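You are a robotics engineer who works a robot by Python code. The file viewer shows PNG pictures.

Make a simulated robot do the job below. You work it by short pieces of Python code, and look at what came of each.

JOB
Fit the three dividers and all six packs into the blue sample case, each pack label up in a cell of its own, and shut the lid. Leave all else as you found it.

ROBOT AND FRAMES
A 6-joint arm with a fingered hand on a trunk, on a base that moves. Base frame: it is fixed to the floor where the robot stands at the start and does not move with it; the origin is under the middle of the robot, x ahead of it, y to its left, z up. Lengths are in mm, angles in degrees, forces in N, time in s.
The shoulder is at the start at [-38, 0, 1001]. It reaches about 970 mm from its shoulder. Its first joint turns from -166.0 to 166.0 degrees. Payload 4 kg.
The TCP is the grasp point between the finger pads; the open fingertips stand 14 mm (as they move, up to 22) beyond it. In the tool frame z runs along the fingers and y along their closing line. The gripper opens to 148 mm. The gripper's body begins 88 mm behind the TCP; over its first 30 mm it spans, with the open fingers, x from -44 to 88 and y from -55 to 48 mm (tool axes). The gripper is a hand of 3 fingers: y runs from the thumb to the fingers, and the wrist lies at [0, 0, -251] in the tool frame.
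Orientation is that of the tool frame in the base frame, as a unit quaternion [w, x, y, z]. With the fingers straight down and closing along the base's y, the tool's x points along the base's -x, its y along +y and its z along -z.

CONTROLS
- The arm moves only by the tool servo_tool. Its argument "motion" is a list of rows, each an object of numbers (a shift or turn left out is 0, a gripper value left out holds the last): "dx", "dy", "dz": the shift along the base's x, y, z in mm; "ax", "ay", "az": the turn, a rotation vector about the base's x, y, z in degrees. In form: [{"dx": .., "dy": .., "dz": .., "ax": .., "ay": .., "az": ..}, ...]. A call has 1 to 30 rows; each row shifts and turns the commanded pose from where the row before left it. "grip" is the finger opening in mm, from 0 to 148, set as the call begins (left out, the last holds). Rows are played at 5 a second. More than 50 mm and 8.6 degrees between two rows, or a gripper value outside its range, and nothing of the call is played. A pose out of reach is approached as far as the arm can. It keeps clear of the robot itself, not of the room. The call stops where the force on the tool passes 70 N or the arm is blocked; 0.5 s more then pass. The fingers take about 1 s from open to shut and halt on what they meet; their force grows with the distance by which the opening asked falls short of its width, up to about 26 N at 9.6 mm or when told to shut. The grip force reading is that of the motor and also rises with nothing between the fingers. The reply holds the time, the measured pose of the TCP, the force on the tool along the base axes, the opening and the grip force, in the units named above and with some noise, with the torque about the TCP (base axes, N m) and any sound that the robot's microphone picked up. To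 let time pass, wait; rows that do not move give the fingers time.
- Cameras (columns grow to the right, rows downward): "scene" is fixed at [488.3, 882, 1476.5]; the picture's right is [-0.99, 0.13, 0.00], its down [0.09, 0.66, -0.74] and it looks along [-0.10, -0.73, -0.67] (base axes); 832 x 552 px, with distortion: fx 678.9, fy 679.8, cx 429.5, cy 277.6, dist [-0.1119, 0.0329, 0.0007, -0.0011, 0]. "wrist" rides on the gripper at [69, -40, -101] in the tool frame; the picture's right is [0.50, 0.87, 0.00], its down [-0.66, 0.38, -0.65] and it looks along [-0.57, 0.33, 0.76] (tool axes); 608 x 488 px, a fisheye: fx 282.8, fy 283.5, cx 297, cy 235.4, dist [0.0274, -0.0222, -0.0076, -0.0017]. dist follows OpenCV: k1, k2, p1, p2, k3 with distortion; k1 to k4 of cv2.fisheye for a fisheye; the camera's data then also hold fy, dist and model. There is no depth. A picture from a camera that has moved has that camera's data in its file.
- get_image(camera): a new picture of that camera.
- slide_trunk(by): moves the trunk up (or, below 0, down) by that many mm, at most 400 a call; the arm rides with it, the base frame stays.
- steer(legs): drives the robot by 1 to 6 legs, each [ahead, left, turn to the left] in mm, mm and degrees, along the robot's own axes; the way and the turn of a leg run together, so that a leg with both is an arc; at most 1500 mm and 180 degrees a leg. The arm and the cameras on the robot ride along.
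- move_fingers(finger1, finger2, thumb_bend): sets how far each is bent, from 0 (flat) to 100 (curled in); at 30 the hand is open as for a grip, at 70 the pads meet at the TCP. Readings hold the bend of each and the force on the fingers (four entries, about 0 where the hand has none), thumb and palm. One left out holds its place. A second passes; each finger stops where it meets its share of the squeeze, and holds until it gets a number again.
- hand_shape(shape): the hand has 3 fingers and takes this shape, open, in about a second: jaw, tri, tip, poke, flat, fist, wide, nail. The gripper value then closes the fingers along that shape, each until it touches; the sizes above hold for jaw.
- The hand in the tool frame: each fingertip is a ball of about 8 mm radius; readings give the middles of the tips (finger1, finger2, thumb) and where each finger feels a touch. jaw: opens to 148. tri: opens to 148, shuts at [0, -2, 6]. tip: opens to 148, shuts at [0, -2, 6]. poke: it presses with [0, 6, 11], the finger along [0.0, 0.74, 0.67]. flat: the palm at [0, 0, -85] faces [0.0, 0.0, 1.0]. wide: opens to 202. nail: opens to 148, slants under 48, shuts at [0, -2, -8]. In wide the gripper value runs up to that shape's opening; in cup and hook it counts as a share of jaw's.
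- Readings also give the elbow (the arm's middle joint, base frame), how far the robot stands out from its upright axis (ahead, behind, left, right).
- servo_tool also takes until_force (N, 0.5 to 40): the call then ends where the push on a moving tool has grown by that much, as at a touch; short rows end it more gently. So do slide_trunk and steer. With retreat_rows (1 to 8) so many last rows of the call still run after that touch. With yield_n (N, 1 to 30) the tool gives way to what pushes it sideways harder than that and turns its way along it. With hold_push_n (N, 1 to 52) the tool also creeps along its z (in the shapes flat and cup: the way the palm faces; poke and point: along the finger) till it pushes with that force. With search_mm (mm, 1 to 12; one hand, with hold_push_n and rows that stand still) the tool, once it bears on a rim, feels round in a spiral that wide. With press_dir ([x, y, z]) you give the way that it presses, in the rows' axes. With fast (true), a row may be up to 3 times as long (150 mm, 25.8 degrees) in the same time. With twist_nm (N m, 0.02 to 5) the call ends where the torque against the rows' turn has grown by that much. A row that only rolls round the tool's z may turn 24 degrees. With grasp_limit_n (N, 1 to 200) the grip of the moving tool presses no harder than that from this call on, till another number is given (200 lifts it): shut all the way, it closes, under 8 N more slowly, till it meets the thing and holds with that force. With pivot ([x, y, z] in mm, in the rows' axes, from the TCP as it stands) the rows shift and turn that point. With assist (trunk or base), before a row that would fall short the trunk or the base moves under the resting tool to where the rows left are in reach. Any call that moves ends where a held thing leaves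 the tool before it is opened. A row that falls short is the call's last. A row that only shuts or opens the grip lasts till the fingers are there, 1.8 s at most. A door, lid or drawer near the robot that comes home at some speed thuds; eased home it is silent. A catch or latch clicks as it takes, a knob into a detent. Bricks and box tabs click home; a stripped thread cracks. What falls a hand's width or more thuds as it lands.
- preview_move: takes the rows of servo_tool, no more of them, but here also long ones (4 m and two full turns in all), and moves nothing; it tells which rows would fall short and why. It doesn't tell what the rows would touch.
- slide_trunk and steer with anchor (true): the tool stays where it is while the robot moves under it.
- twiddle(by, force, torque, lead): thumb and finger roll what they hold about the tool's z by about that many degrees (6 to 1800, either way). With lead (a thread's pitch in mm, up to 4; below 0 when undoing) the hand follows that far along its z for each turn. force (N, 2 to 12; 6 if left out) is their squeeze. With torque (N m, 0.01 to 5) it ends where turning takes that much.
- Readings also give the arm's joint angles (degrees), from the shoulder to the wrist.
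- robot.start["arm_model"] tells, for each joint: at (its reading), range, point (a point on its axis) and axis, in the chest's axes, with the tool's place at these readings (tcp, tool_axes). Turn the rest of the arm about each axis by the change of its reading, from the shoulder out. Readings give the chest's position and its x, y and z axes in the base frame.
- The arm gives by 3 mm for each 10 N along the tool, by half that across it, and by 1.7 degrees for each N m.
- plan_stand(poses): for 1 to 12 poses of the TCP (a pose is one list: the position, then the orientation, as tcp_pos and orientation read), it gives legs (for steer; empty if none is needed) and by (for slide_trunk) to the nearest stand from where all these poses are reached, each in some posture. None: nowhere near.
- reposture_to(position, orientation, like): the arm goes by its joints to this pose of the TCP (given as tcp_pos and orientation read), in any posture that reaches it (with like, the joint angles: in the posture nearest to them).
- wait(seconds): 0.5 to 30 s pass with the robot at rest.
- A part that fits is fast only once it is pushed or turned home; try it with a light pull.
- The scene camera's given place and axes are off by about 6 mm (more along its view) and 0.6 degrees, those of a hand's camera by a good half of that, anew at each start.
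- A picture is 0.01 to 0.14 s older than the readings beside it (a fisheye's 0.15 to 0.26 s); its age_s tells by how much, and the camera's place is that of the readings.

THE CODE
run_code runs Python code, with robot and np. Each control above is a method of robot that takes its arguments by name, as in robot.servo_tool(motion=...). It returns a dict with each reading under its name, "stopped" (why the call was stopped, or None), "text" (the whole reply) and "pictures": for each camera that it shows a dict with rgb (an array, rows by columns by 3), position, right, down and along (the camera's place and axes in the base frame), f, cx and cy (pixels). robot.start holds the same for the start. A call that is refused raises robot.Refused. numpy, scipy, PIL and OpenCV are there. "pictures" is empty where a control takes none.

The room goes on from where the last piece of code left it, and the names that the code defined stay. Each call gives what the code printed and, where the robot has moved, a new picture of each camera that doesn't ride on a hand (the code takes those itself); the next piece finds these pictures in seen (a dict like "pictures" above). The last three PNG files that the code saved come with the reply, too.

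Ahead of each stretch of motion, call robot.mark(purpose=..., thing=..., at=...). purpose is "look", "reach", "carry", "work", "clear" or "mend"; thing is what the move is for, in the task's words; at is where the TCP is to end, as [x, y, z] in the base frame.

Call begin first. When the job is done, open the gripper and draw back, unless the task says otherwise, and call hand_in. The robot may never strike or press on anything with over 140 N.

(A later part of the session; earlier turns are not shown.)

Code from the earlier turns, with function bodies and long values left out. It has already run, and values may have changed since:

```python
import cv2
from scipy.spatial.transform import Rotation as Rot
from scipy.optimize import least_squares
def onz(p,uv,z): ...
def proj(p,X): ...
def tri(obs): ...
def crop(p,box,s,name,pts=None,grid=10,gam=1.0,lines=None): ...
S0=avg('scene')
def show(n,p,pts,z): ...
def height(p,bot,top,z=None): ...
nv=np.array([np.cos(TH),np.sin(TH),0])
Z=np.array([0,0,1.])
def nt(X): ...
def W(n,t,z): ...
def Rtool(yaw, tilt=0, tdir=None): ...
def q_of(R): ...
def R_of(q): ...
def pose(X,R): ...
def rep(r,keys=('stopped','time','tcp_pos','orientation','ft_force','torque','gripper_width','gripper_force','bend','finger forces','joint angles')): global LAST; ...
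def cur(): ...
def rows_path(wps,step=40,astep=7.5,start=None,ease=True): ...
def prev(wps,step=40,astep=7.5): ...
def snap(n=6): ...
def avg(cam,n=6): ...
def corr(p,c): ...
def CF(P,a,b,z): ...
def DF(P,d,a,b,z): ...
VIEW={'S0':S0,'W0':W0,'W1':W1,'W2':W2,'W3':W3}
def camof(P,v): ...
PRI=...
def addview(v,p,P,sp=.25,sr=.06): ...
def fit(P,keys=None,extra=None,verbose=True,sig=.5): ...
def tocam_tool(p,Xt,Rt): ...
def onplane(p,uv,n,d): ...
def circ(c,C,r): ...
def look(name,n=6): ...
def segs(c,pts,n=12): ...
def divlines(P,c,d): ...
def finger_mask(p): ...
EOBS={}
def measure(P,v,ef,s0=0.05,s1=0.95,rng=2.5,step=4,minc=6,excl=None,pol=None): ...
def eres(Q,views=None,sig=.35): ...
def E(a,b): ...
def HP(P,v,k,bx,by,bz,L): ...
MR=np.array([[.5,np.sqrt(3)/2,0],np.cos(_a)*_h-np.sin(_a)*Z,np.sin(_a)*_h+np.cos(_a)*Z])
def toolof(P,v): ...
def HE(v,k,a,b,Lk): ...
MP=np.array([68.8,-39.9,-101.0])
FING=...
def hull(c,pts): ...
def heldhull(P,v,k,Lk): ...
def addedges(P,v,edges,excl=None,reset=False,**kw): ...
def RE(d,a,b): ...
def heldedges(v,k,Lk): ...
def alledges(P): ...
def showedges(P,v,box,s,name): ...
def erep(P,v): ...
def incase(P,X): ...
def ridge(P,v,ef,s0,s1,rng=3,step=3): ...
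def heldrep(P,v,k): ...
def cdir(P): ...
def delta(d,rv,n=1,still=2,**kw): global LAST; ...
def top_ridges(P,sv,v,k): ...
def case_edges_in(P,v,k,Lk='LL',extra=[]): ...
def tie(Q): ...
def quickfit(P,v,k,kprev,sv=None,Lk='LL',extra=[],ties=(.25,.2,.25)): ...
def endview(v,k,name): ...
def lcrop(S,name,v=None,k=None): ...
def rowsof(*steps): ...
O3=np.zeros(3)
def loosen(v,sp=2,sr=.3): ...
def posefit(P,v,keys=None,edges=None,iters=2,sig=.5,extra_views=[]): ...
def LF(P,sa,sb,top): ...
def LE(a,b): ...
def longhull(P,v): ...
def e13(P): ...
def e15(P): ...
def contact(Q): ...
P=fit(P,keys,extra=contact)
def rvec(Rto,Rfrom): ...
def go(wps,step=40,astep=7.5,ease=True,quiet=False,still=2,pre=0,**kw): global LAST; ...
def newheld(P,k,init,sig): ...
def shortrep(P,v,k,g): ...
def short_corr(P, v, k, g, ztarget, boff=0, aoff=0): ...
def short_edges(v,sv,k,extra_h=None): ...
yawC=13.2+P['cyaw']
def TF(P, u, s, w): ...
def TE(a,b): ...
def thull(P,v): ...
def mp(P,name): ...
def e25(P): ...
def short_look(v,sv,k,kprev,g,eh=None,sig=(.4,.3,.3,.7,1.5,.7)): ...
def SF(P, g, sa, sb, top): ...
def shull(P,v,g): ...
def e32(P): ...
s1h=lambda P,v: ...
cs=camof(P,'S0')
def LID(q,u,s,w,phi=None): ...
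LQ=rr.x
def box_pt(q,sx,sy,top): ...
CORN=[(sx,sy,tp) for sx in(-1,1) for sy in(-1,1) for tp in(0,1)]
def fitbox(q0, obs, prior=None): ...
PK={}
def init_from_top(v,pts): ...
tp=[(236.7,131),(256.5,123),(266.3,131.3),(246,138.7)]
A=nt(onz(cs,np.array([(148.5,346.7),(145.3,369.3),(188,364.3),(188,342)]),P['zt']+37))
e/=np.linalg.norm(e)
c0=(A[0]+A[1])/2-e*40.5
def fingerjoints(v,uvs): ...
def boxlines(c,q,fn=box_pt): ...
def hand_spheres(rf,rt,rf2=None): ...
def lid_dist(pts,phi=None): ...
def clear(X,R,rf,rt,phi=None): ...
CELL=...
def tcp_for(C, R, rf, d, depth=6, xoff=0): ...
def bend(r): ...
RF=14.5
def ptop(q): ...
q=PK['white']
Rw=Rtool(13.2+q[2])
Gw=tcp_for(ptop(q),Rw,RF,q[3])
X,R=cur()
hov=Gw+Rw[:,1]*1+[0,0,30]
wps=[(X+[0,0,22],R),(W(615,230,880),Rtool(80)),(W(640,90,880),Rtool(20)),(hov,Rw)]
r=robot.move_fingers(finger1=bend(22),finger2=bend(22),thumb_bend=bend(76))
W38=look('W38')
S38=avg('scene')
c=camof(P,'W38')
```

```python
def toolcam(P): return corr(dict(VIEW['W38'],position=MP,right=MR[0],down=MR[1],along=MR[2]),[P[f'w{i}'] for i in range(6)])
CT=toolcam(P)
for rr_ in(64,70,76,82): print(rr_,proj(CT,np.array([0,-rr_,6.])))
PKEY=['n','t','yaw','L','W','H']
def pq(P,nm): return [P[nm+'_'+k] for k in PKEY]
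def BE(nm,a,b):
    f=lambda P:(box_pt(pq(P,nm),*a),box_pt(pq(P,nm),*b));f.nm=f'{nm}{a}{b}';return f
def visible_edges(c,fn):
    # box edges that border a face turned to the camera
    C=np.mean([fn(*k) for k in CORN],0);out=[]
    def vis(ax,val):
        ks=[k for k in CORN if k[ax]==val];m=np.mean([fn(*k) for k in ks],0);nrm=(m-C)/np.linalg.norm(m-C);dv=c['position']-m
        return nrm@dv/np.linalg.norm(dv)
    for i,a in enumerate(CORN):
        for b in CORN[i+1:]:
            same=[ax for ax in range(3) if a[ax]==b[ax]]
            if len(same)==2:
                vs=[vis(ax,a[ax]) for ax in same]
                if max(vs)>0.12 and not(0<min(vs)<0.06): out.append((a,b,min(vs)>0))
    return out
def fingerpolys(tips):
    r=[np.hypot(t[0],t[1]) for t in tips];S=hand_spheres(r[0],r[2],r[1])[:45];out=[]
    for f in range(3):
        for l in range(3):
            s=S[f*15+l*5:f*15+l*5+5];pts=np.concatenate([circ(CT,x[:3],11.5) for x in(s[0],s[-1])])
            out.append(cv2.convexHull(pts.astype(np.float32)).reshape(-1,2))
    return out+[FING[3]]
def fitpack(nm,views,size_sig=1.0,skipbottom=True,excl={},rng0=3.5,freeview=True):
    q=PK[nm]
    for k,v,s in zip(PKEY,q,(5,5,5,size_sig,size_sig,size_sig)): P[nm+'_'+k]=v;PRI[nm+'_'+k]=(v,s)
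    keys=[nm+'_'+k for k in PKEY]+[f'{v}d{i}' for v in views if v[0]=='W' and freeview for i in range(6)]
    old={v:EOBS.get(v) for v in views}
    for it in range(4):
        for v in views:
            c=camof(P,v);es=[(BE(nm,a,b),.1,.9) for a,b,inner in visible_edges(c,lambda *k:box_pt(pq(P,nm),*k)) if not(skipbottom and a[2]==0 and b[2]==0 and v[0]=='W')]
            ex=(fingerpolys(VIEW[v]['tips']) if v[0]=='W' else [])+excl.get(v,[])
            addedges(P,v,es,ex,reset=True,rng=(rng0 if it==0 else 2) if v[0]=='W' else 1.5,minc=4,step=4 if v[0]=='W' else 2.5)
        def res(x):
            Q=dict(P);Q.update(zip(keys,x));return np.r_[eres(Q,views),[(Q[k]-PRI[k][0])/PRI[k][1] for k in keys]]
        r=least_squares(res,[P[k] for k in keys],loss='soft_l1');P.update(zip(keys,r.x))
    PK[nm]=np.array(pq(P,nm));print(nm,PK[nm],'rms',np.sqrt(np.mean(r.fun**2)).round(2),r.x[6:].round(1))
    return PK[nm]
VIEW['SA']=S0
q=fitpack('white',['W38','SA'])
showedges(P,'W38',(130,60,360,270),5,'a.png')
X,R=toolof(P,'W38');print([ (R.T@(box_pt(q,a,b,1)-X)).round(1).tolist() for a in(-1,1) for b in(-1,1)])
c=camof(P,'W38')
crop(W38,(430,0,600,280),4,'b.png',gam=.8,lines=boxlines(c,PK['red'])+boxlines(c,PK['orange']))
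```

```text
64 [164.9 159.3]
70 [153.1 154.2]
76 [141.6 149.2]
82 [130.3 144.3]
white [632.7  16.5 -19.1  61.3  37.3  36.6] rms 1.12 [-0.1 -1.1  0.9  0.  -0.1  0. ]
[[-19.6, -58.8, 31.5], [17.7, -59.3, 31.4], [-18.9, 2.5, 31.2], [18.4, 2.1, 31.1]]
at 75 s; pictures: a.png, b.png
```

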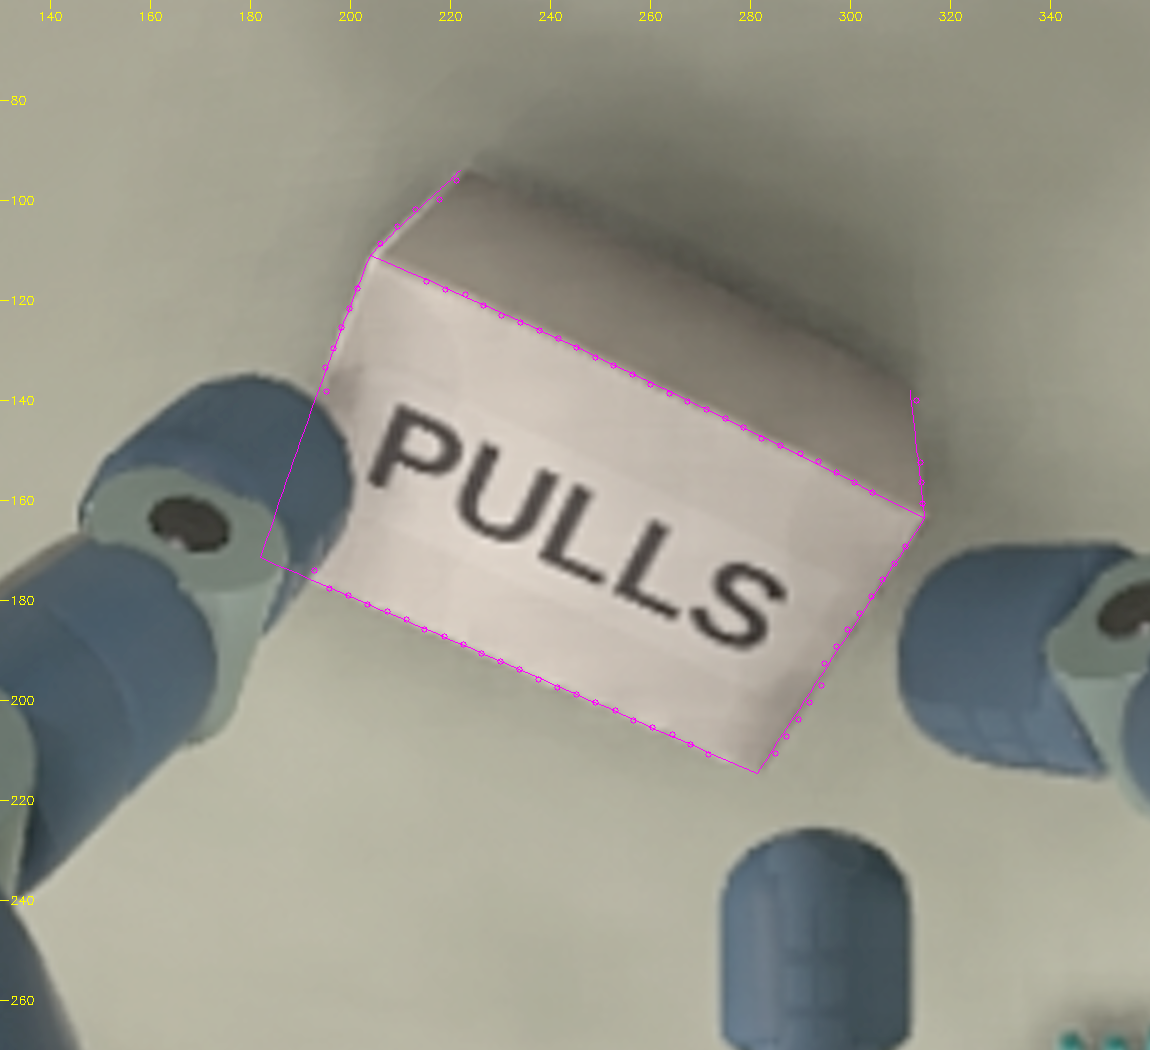

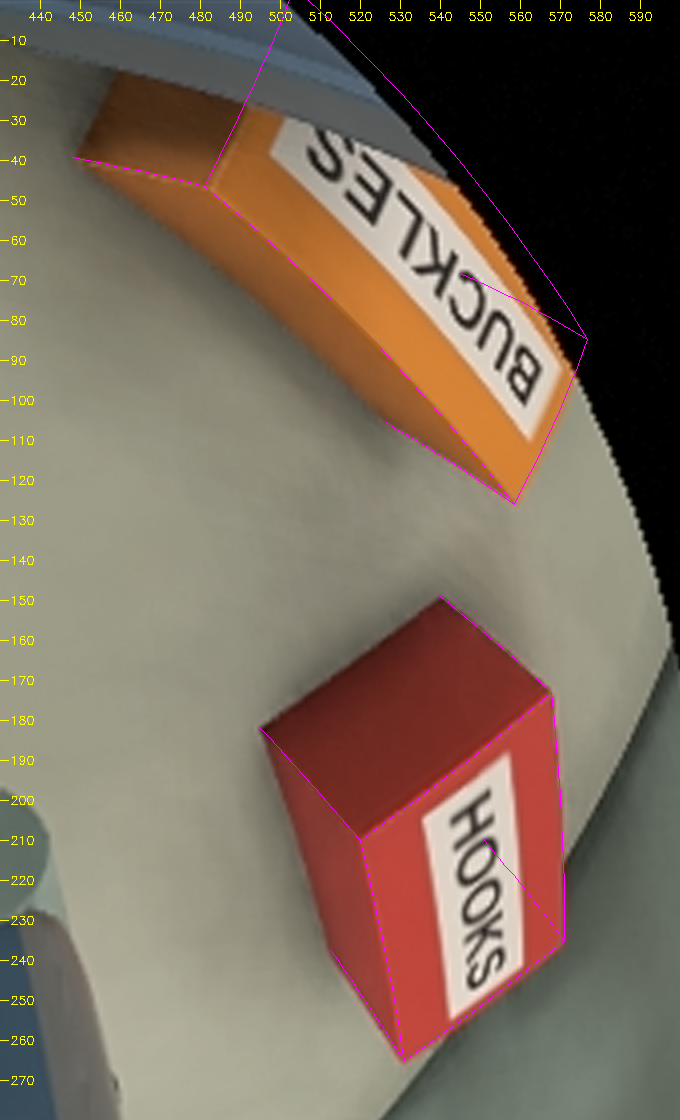

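```python
def grasp_pose(q,yaw,d,yface,depth=6,xoff=0,tilt=None):
    R=Rtool(yaw);C=ptop(q)
    X=C-R@np.array([xoff,yface-d/2,0])-depth*Z   # midpoint of the finger line at ball height
    if tilt is not None: R=Rot.from_rotvec(np.radians(tilt)*R[:,1]).as_matrix()@R
    return X-R[:,2]*6,R
X,R=toolof(P,'W38')
Gw,Rw=grasp_pose(q,13.2+q[2],q[3],-1.5)
d=Gw-X;print(d,rvec(Rw,R))
r=robot.servo_tool(motion=rowsof((d*[1,1,0]-12*Z,rvec(Rw,R),2)));rep(r);print(r['fingertips'])
rest=d[2]+12
if r['fingertips'][2][1]<-74.5:
    r=robot.servo_tool(motion=rowsof((rest*Z,O3,2)),until_force=4);rep(r);print(r['fingertips'],r.get('touch'))
W39=look('W39');crop(W39,(100,60,400,300),4,'a.png',gam=.9)
```

```text
[  3.6  -0.7 -31.2] [ 0.2 -0.3  0.7]
{'stopped': None, 'time': 76.1, 'tcp_pos': [644.4, 157.4, 850.7], 'orientation': [0.002, 0.743, 0.669, 0.001], 'ft_force': [0.2, 0.1, 0.1], 'torque': [0.04, 0.03, 0.03], 'gripper_width': 75.7, 'gripper_force': 0.0, 'bend': [62.0, 62.0, 35.0], 'finger forces': [0.0, 0.0, 0.0, 0.0, 0.1, 0.0], 'joint angles': [10.6, 16.9, 0.0, 105.7, 2.7, 46.0, 7.1]}
  nt [663.3   6.1 850.7]
[[21.1, 10.7, 6.2], [-19.6, 10.9, 6.0], [-0.1, -77.4, 5.0]]
{'stopped': None, 'time': 77.3, 'tcp_pos': [644.4, 156.9, 831.8], 'orientation': [0.002, 0.744, 0.668, 0.001], 'ft_force': [0.3, 0.6, -0.2], 'torque': [0.0, 0.01, 0.0], 'gripper_width': 80.8, 'gripper_force': 0.0, 'bend': [62.0, 62.0, 33.0], 'finger forces': [0.1, 0.1, 0.0, 0.0, 0.1, 0.1], 'joint angles': [10.6, 18.8, 0.0, 106.5, 2.8, 43.4, 6.9]}
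  nt [663.2   5.6 831.8]
[[21.1, 10.7, 6.2], [-19.6, 10.9, 6.0], [0.2, -82.4, 5.1]] None
at 77 s; pictures: scene, a.png
```

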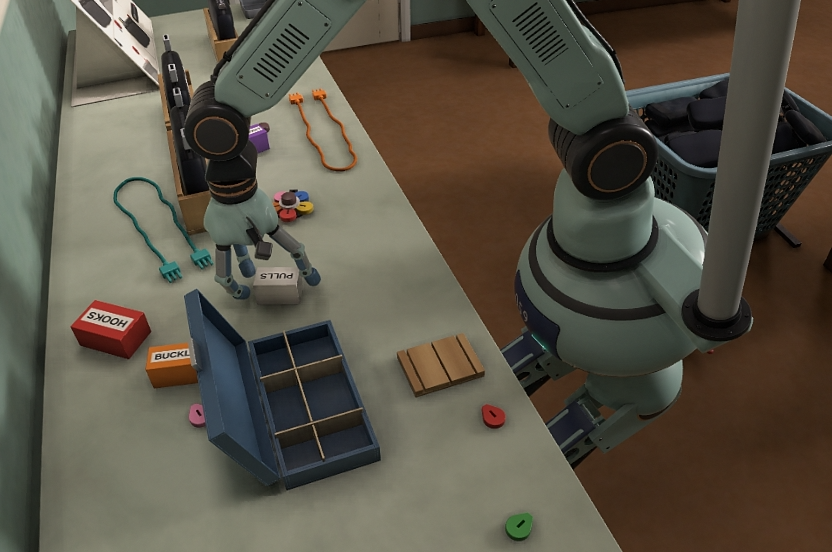

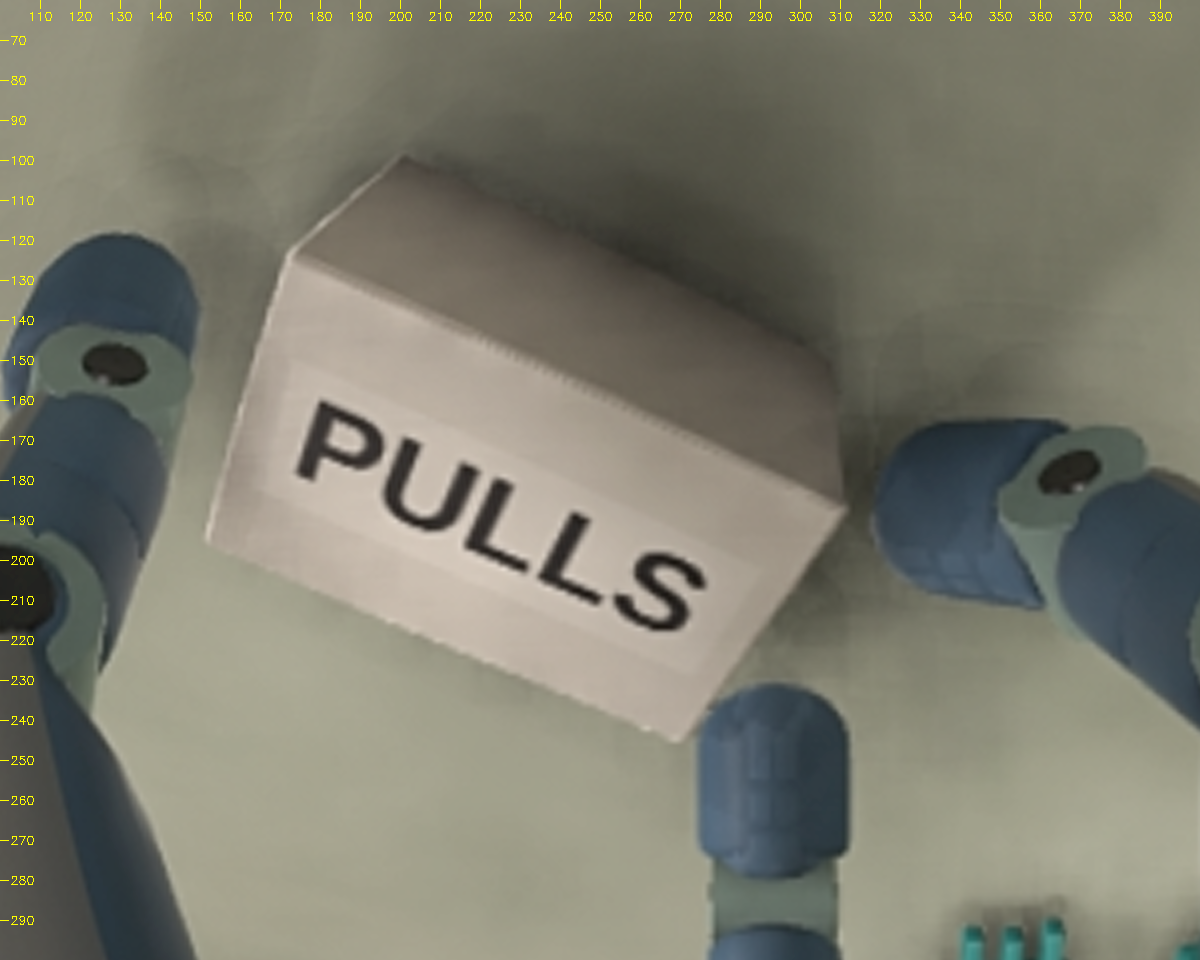

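```python
r=robot.move_fingers(finger1=66.5,finger2=66.5,thumb_bend=40);rep(r);print(r['fingertips'],r.get('touch'))
r=robot.move_fingers(thumb_bend=52);rep(r);print(r['fingertips'],r.get('touch'))
W40=look('W40');crop(W40,(100,60,400,300),4,'a.png',gam=.9)
```

```text
{'stopped': None, 'time': 78.6, 'tcp_pos': [644.4, 157.2, 831.7], 'orientation': [0.002, 0.743, 0.669, 0.001], 'ft_force': [-0.5, -0.8, 0.3], 'torque': [-0.04, 0.01, 0.0], 'gripper_width': 61.1, 'gripper_force': 2.7, 'bend': [65.0, 65.0, 42.0], 'finger forces': [1.3, 1.5, 0.0, 0.0, 3.0, 0.0], 'joint angles': [10.6, 18.8, 0.0, 106.5, 2.8, 43.4, 6.9]}
  nt [663.3   5.9 831.7]
[[13.4, 8.7, 6.3], [-14.3, 9.8, 6.2], [0.2, -66.1, 5.0]] [[14.0, 2.6, 6.4], [-14.1, 2.7, 6.3], [-0.1, -59.1, 0.8]]
{'stopped': None, 'time': 79.5, 'tcp_pos': [644.4, 157.2, 831.6], 'orientation': [0.002, 0.743, 0.669, 0.001], 'ft_force': [0.0, 0.6, 0.5], 'torque': [0.02, -0.02, -0.04], 'gripper_width': 58.2, 'gripper_force': 11.0, 'bend': [66.0, 66.0, 44.0], 'finger forces': [5.9, 5.1, 0.1, 0.1, 11.1, 0.1], 'joint angles': [10.6, 18.8, 0.0, 106.5, 2.8, 43.3, 6.9]}
  nt [663.3   5.9 831.6]
[[12.7, 8.2, 6.0], [-12.8, 9.3, 6.2], [0.0, -64.0, 5.9]] [[12.7, 2.5, 6.8], [-13.2, 2.4, 5.7], [-0.1, -57.9, 3.9]]
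at 80 s; pictures: scene, a.png
```

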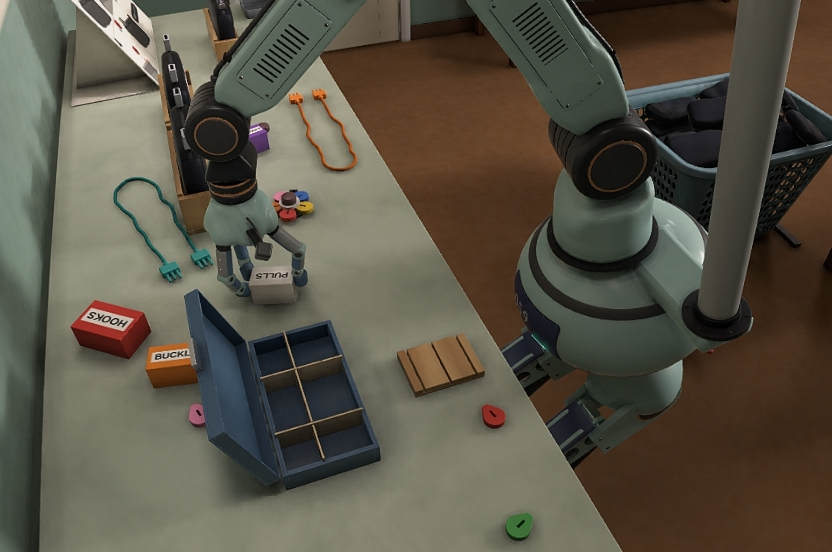

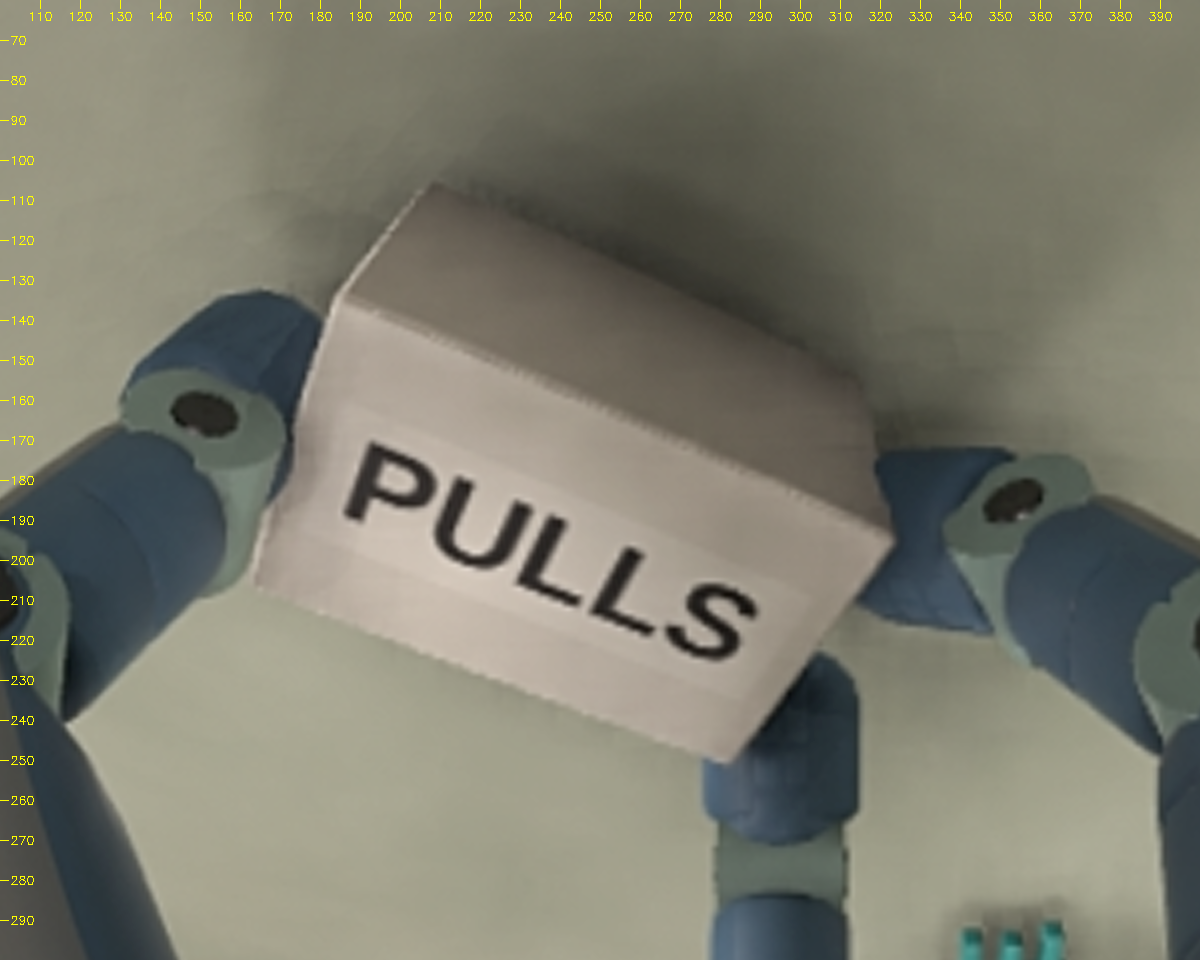

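```python
def pathclear(wps,rf,rt,step=40,astep=8):
    X,R=cur();out=[]
    for row in rows_path(wps,step,astep):
        X=X+[row['dx'],row['dy'],row['dz']];R=Rot.from_rotvec(np.radians([row['ax'],row['ay'],row['az']])).as_matrix()@R
        out.append(clear(X,R,rf,rt)[0])
    return min(out),out
X,R=cur();Rp=Rtool(yawC+90)
T=CF(P,29.15,-67.4+27.7,874)
robot.mark(purpose='carry',thing='white pack',at=CF(P,29.15,-39.7,848).tolist())
wps=[(X+[0,0,25],R),(W(660,30,886),Rtool(10)),(W(648,130,888),Rtool(75)),(T,Rp)]
print(pathclear(wps,16,64))
r=go(wps,step=32,astep=8.3);print(r['fingertips'],r.get('touch'))
W41=look('W41');S41=avg('scene');VIEW['S41']=S41;loosen('W41',1,.15)
crop(W41,(0,0,608,488),2,'a.png',gam=.7,grid=50)
crop(S41,(215,270,365,420),7,'c.png',gam=.7)
```

```text
(16.1, [72.3, 66.0, 54.7, 48.6, 48.2, 52.2, 54.9, 53.1, 41.5, 29.7, 23.4, 24.6, 22.1, 20.1, 17.2, 16.1])
{'stopped': None, 'time': 83.2, 'tcp_pos': [605.2, 330.6, 873.2], 'orientation': [-0.002, -0.124, 0.992, 0.002], 'ft_force': [0.1, 0.0, -1.0], 'torque': [0.04, 0.02, 0.02], 'gripper_width': 58.2, 'gripper_force': 11.7, 'bend': [66.0, 66.0, 44.0], 'finger forces': [6.0, 5.2, 0.0, 0.0, 11.1, 0.1], 'joint angles': [-11.8, 15.6, 0.0, 103.5, -2.7, 50.0, -77.5]}
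  nt [664.7 183.7 873.2]
  rows 18 err [ 0.2 -0.6 -0.8] [0.2 0.3 0.3]
[[12.7, 8.2, 6.0], [-13.0, 8.6, 5.9], [0.0, -64.0, 5.9]] [[12.3, 3.2, 6.1], [-13.2, 2.4, 5.9], [-0.5, -58.9, 3.9]]
at 83 s; pictures: scene, a.png, c.png
```

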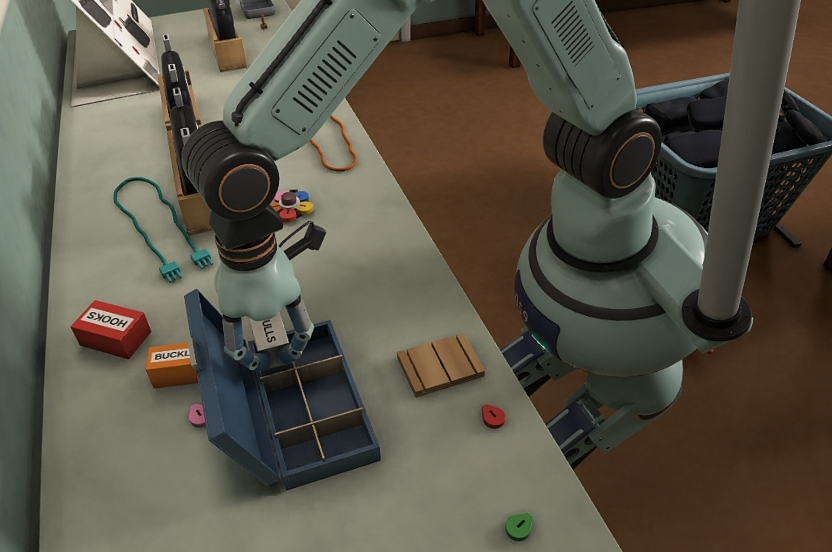

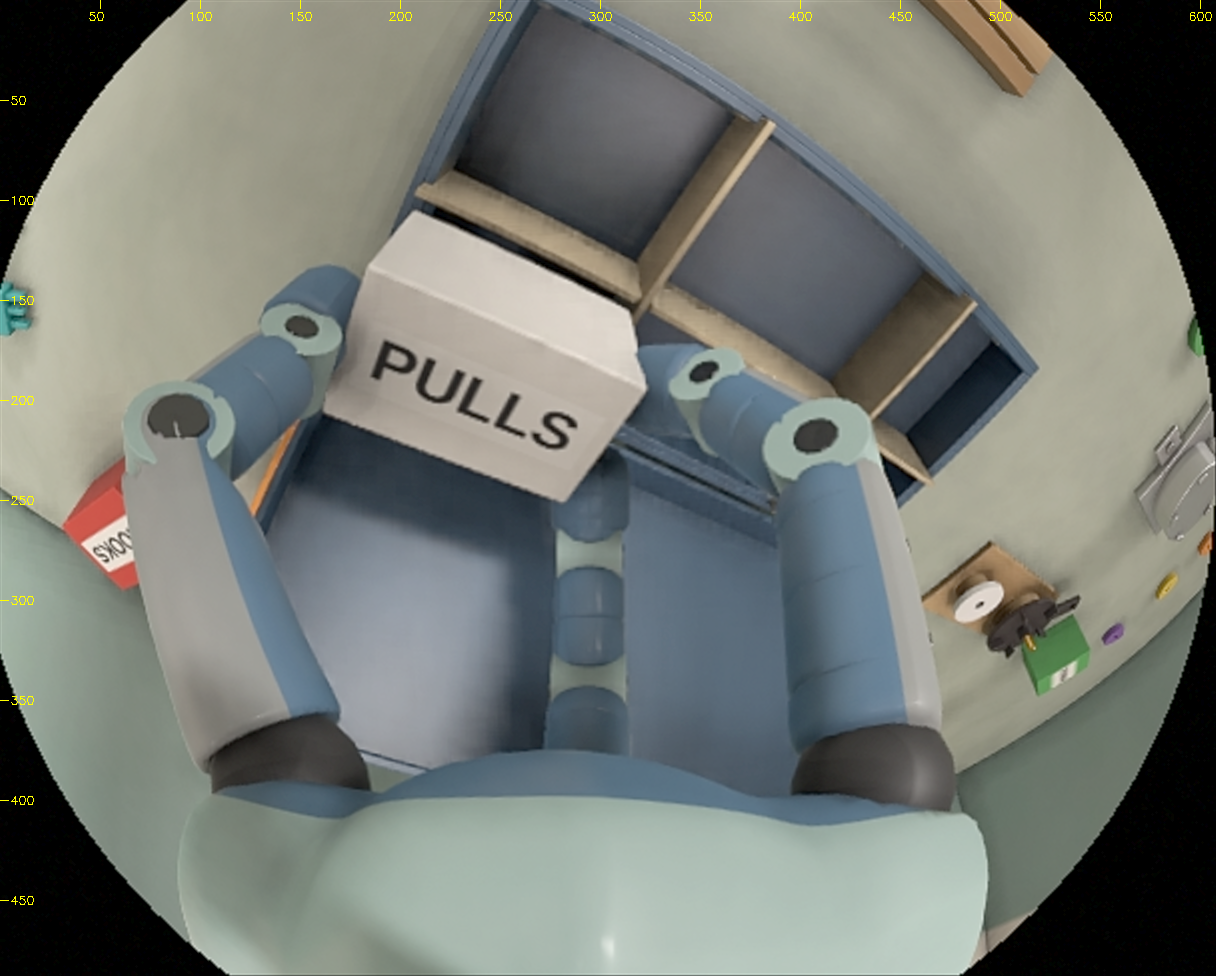

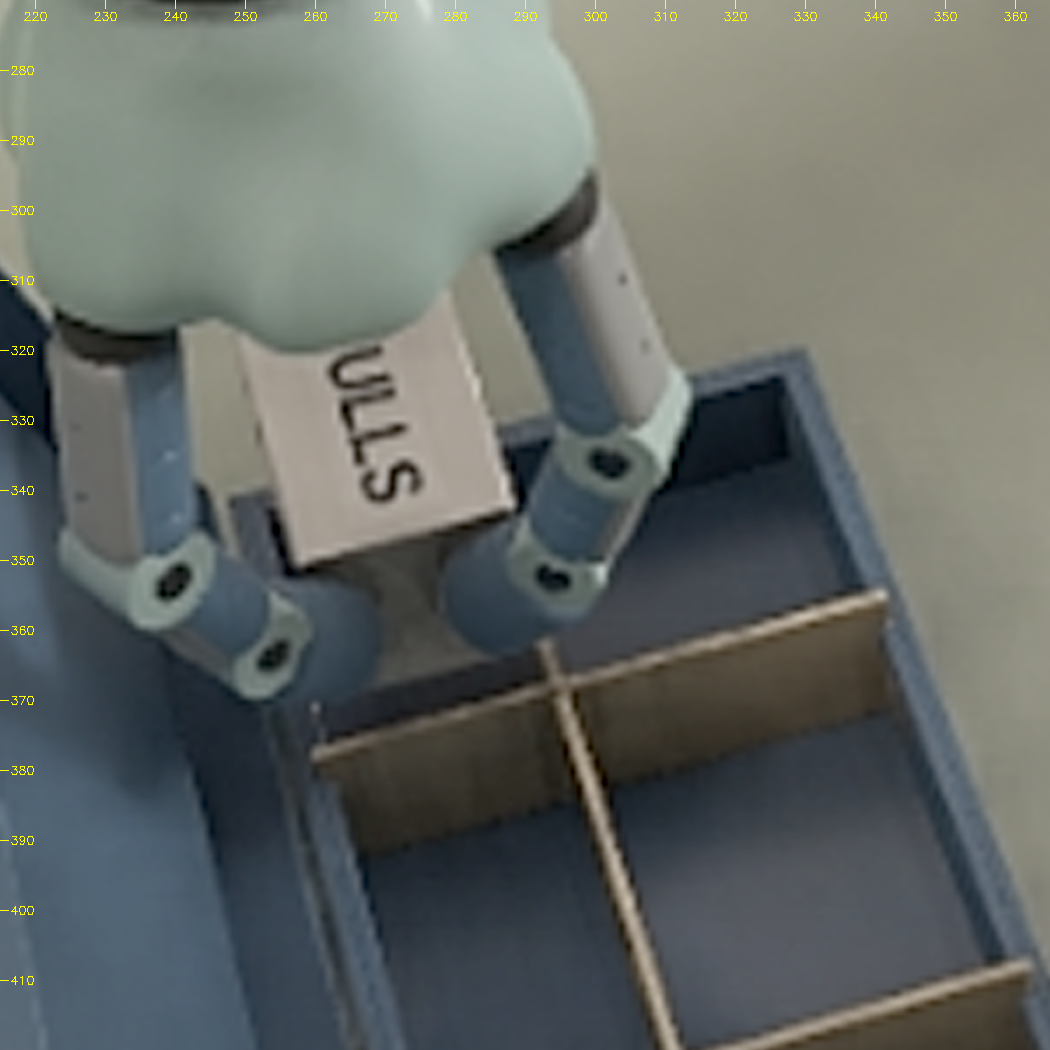

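```python
def HB(P,v,k,dims,sx,sy,top):
    Rh=Rot.from_euler('xyz',[P[k+'r'],P[k+'p'],P[k+'w']],degrees=True).as_matrix()
    loc=np.array([P[k+'x'],P[k+'y'],P[k+'z']])+Rh@np.array([sx*dims[0]/2,sy*dims[1]/2,0 if top else dims[2]])
    X,R=toolof(P,v);return X+R@loc
def HBE(v,k,dims,a,b):
    f=lambda P:(HB(P,v,k,dims,*a),HB(P,v,k,dims,*b));f.nm=f'{k}{a}{b}';return f
def SE(g,a,b):
    f=lambda P:(SF(P,g,*a),SF(P,g,*b));f.nm=f'SE{g}{a}{b}';return f
def scene_handpolys(P,v):
    X,R=toolof(P,v);cs=camof(P,'S0');r=[np.hypot(t[0],t[1]) for t in VIEW[v]['tips']];S=hand_spheres(r[0],r[2],r[1]);out=[]
    hullof=lambda ss:cv2.convexHull(np.concatenate([circ(cs,X+R@x[:3],x[3]) for x in ss]).astype(np.float32)).reshape(-1,2)
    for i in range(9): out.append(hullof([S[i*5],S[i*5+4]]))
    return out+[hullof(S[45:-2]),hullof(S[-2:])]
PLACED={}
def placed_pt(nm,sx,sy,top):
    a,b,da,db,H=PLACED[nm];return CF(P,a+sx*da/2,b+sy*db/2,P['zf']+(H if top else 0))
def case_edges(P,v,ex,rng=2.0):
    c=camof(P,v);cc=incase(P,c['position'])
    ph=[hull(c,[placed_pt(nm,*k) for k in CORN]) for nm in PLACED];dh=[longhull(P,v),shull(P,v,'gb1'),shull(P,v,'gb2')]
    es=[]
    es+=[E('ot_FR','ot_BR')] if cc[1]>-100 else [E('ob_FR','ob_BR')]
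    es+=[E('ot_FL','ot_BL')] if cc[1]<100 else []
    es+=[E('ot_FR','ot_FL')] if cc[0]>-55 else []
    es+=[E('it_FR','it_BR'),E('it_FL','it_BL'),E('it_FR','it_FL')]
    if cc[0]<30: es+=[E('it_BR','it_BL')]
    addedges(P,v,es,ex+ph+dh,reset=True,rng=rng,minc=4.5)
    s=1 if cc[0]<P['ga'] else -1
    addedges(P,v,[LE((s,-1,1),(s,1,1))],ex+ph+dh[1:],rng=rng)
    for g in('gb1','gb2'):
        s=1 if cc[1]<P[g] else -1
        addedges(P,v,[SE(g,(-1,s,1),(1,s,1))],ex+ph+dh[:1],rng=rng)
def heldfit(v,sv,k,dims,init,sig=(2,2,1.5,2,2,2),rng0=4,iters=5,show=True):
    newheld(P,k,init,sig);fp=fingerpolys(VIEW[v]['tips']);st={'i':0}
    def ed(P):
        c=camof(P,v);fn=lambda *q:HB(P,v,k,dims,*q);hh=hull(c,[fn(*q) for q in CORN]);rg=rng0 if st['i']<2 else 2
        case_edges(P,v,fp+[hh],rng=3 if st['i']<1 else 2)
        addedges(P,v,[(HBE(v,k,dims,a,b),.08,.92) for a,b,inn in visible_edges(c,fn)],[p for i,p in enumerate(fp) if i not in(0,3)],rng=rg,minc=4)
        if sv:
            addedges(P,sv,[(HBE(v,k,dims,a,b),.08,.92) for a,b,inn in visible_edges(camof(P,sv),fn)],scene_handpolys(P,v),reset=True,rng=2 if st['i']<2 else 1.3,minc=5,step=2.5)
        st['i']+=1
    posefit(P,v,keys=[k+a for a in 'xyzrpw'],edges=ed,iters=iters,extra_views=[sv] if sv else [])
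    if show:
        showedges(P,v,(110,0,540,330),2.8,'a.png')
        if sv:
            u=proj(camof(P,'S0'),HB(P,v,k,dims,0,0,1));showedges(P,sv,(int(u[0])-60,int(u[1])-50,int(u[0])+60,int(u[1])+70),7,'b.png')
CELLB={'white':(9.1,49.2,-99.6,-35.2),'orange':(9.1,49.2,-33.2,51.2),'purple':(9.1,49.2,53.2,99.6),'yellow':(-49.2,7.1,-99.6,-35.2),'red':(-49.2,7.1,-33.2,51.2),'green':(-49.2,7.1,53.2,99.6)}
def packrep(v,k,dims,nm):
    B=incase(P,np.array([HB(P,v,k,dims,a,b,0) for a in(-1,1) for b in(-1,1)]));T=incase(P,HB(P,v,k,dims,0,0,1));a0,a1,b0,b1=CELLB[nm]
    print('gaps front/back/right/left',np.round([B[:,0].min()-a0,a1-B[:,0].max(),B[:,1].min()-b0,b1-B[:,1].max()],1),'bottom z',B[:,2],'top-bot',T-B.mean(0),'top z %.1f'%T[2])
def pack_corr(v,k,dims,nm,yaw,zbot,off=(0,0)):
    X,R=toolof(P,v);Rh=Rot.from_euler('xyz',[P[k+'r'],P[k+'p'],P[k+'w']],degrees=True).as_matrix()
    Rnew=Rtool(13.2+P['cyaw']+yaw)@Rh.T;loc=R.T@(HB(P,v,k,dims,0,0,0)-X);a0,a1,b0,b1=CELLB[nm]
    return CF(P,(a0+a1)/2+off[0],(b0+b1)/2+off[1],zbot)-Rnew@loc-X,rvec(Rnew,R)
dW=(37.3,61.3,36.6)
heldfit('W41','S41','pw1_',dW,(0,-27.7,-1,0,0,0));packrep('W41','pw1_',dW,'white');erep(P,'W41');erep(P,'S41')
print(pack_corr('W41','pw1_',dW,'white',90,832))
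```

```text
{'W41d0': 0.15, 'W41d1': -0.99, 'W41d2': -1.12, 'W41d3': -0.39, 'W41d4': -0.38, 'W41d5': -0.06, 'pw1_x': 1.25, 'pw1_y': -27.36, 'pw1_z': -1.71, 'pw1_r': 2.85, 'pw1_p': 0.62, 'pw1_w': -0.02} rms 0.64
gaps front/back/right/left [0.3 2.4 0.3 2.9] bottom z [840.2 837.2 840.3 837.3] top-bot [ 0.1  1.8 36.6] top z 875.3
   W41 ot_FR-ot_BR 28 -0.27 +- 0.06
   W41 ot_FL-ot_BL 17 0.19 +- 0.12
   W41 ot_FR-ot_FL 68 -0.29 +- 0.38
   W41 it_FR-it_BR 22 0.03 +- 0.12
   W41 it_FL-it_BL 15 -0.02 +- 0.17
   W41 it_FR-it_FL 55 0.37 +- 0.32
   W41 LE(1, -1, 1)(1, 1, 1) 33 0.16 +- 0.28
   W41 SEgb1(-1, 1, 1)(1, 1, 1) 21 0.23 +- 0.05
   W41 SEgb2(-1, 1, 1)(1, 1, 1) 16 -0.13 +- 0.09
   W41 pw1_(-1, -1, 1)(-1, 1, 1) 28 -0.09 +- 0.08
   W41 pw1_(-1, 1, 1)(1, 1, 1) 15 -0.00 +- 0.23
   W41 pw1_(1, -1, 0)(1, -1, 1) 8 0.44 +- 0.14
   W41 pw1_(1, -1, 0)(1, 1, 0) 26 0.32 +- 0.09
   W41 pw1_(1, -1, 1)(1, 1, 1) 33 -0.07 +- 0.22
   W41 pw1_(1, 1, 0)(1, 1, 1) 9 -0.51 +- 0.49
   S41 pw1_(-1, 1, 0)(1, 1, 0) 10 0.18 +- 0.28
   S41 pw1_(-1, 1, 1)(1, 1, 1) 2 0.87 +- 0.01
   S41 pw1_(1, -1, 1)(1, 1, 1) 5 0.81 +- 0.04
(array([ 1. , -0.2, -5.4]), array([ 2.8,  0.5, -0. ]))
at 83 s; pictures: a.png, b.png
```

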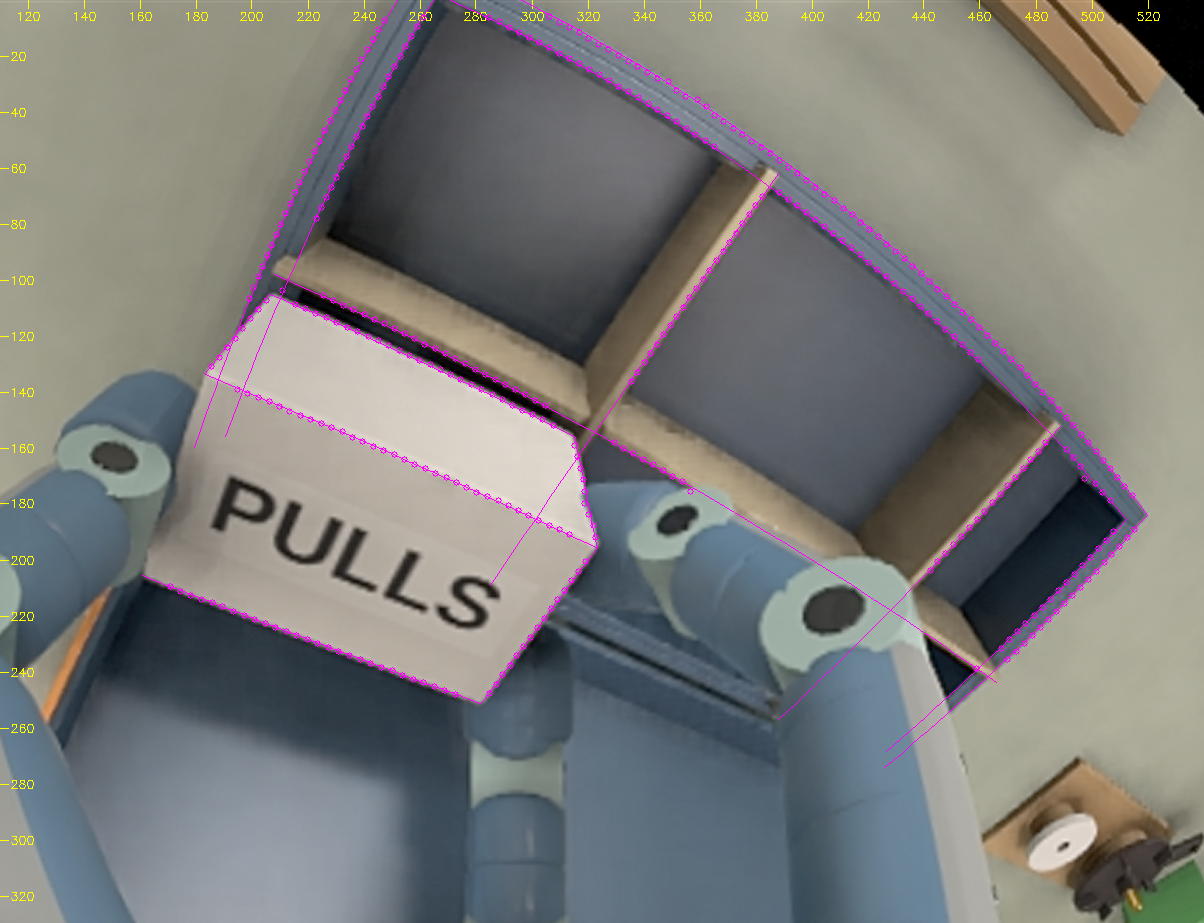

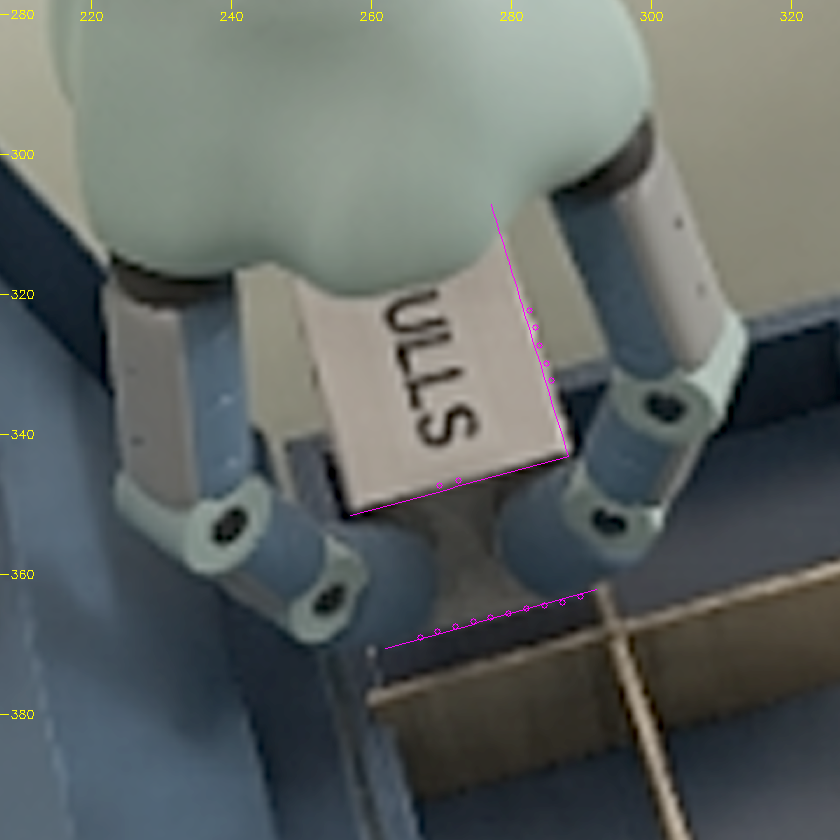

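```python
def insert(v,k,dims,nm,yaw,off1,off2,zend,until=6):
    av,bv=cdir(P)
    d1,rv=pack_corr(v,k,dims,nm,yaw,833.5,off1)
    sh=(off2[0]-off1[0])*av+(off2[1]-off1[1])*bv
    rows=rowsof((d1,rv,2),(-6*Z,O3,1),(sh-1.2*Z,O3,2),((zend-826.3)*Z,O3,3))+[{'dz':0}]*2
    r=robot.servo_tool(motion=rows,until_force=until);rep(r);print(r.get('touch'));return r
r=insert('W41','pw1_',dW,'white',90,(2.2,-1.8),(-0.5,0.8),812)
W42=look('W42');S42=avg('scene');VIEW['S42']=S42;loosen('W42',1,.15)
heldfit('W42',None,'pw2_',dW,[P['pw1_'+a] for a in 'xyzrpw'],sig=(1,1,1,2,2,2));packrep('W42','pw2_',dW,'white')
crop(S42,(215,270,365,420),7,'c.png',gam=.7)
```

```text
{'stopped': None, 'time': 85.5, 'tcp_pos': [604.9, 330.2, 850.7], 'orientation': [-0.004, -0.122, 0.992, 0.023], 'ft_force': [0.2, -1.1, 5.3], 'torque': [-0.02, 0.08, -0.01], 'gripper_width': 57.9, 'gripper_force': 12.5, 'bend': [66.0, 65.0, 43.0], 'finger forces': [11.3, 4.3, 0.1, 0.0, 9.9, 0.0], 'joint angles': [-10.3, 17.4, 0.0, 105.1, 1.0, 46.0, -81.3]}
  nt [664.3 183.3 850.7]
[[12.8, 3.1, 10.5], [-13.7, 3.6, 9.6], [0.1, -57.6, 5.1]]
{'W42d0': 0.56, 'W42d1': -0.02, 'W42d2': -0.03, 'W42d3': 0.15, 'W42d4': -0.06, 'W42d5': -0.0, 'pw2_x': 0.88, 'pw2_y': -27.55, 'pw2_z': -1.75, 'pw2_r': 3.15, 'pw2_p': 1.3, 'pw2_w': 0.52} rms 0.74
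gaps front/back/right/left [0.  2.4 1.1 1.7] bottom z [813.4 812.9 814.3 813.8] top-bot [ 0.9  0.3 36.6] top z 850.2
at 85 s; pictures: scene, a.png, c.png
```

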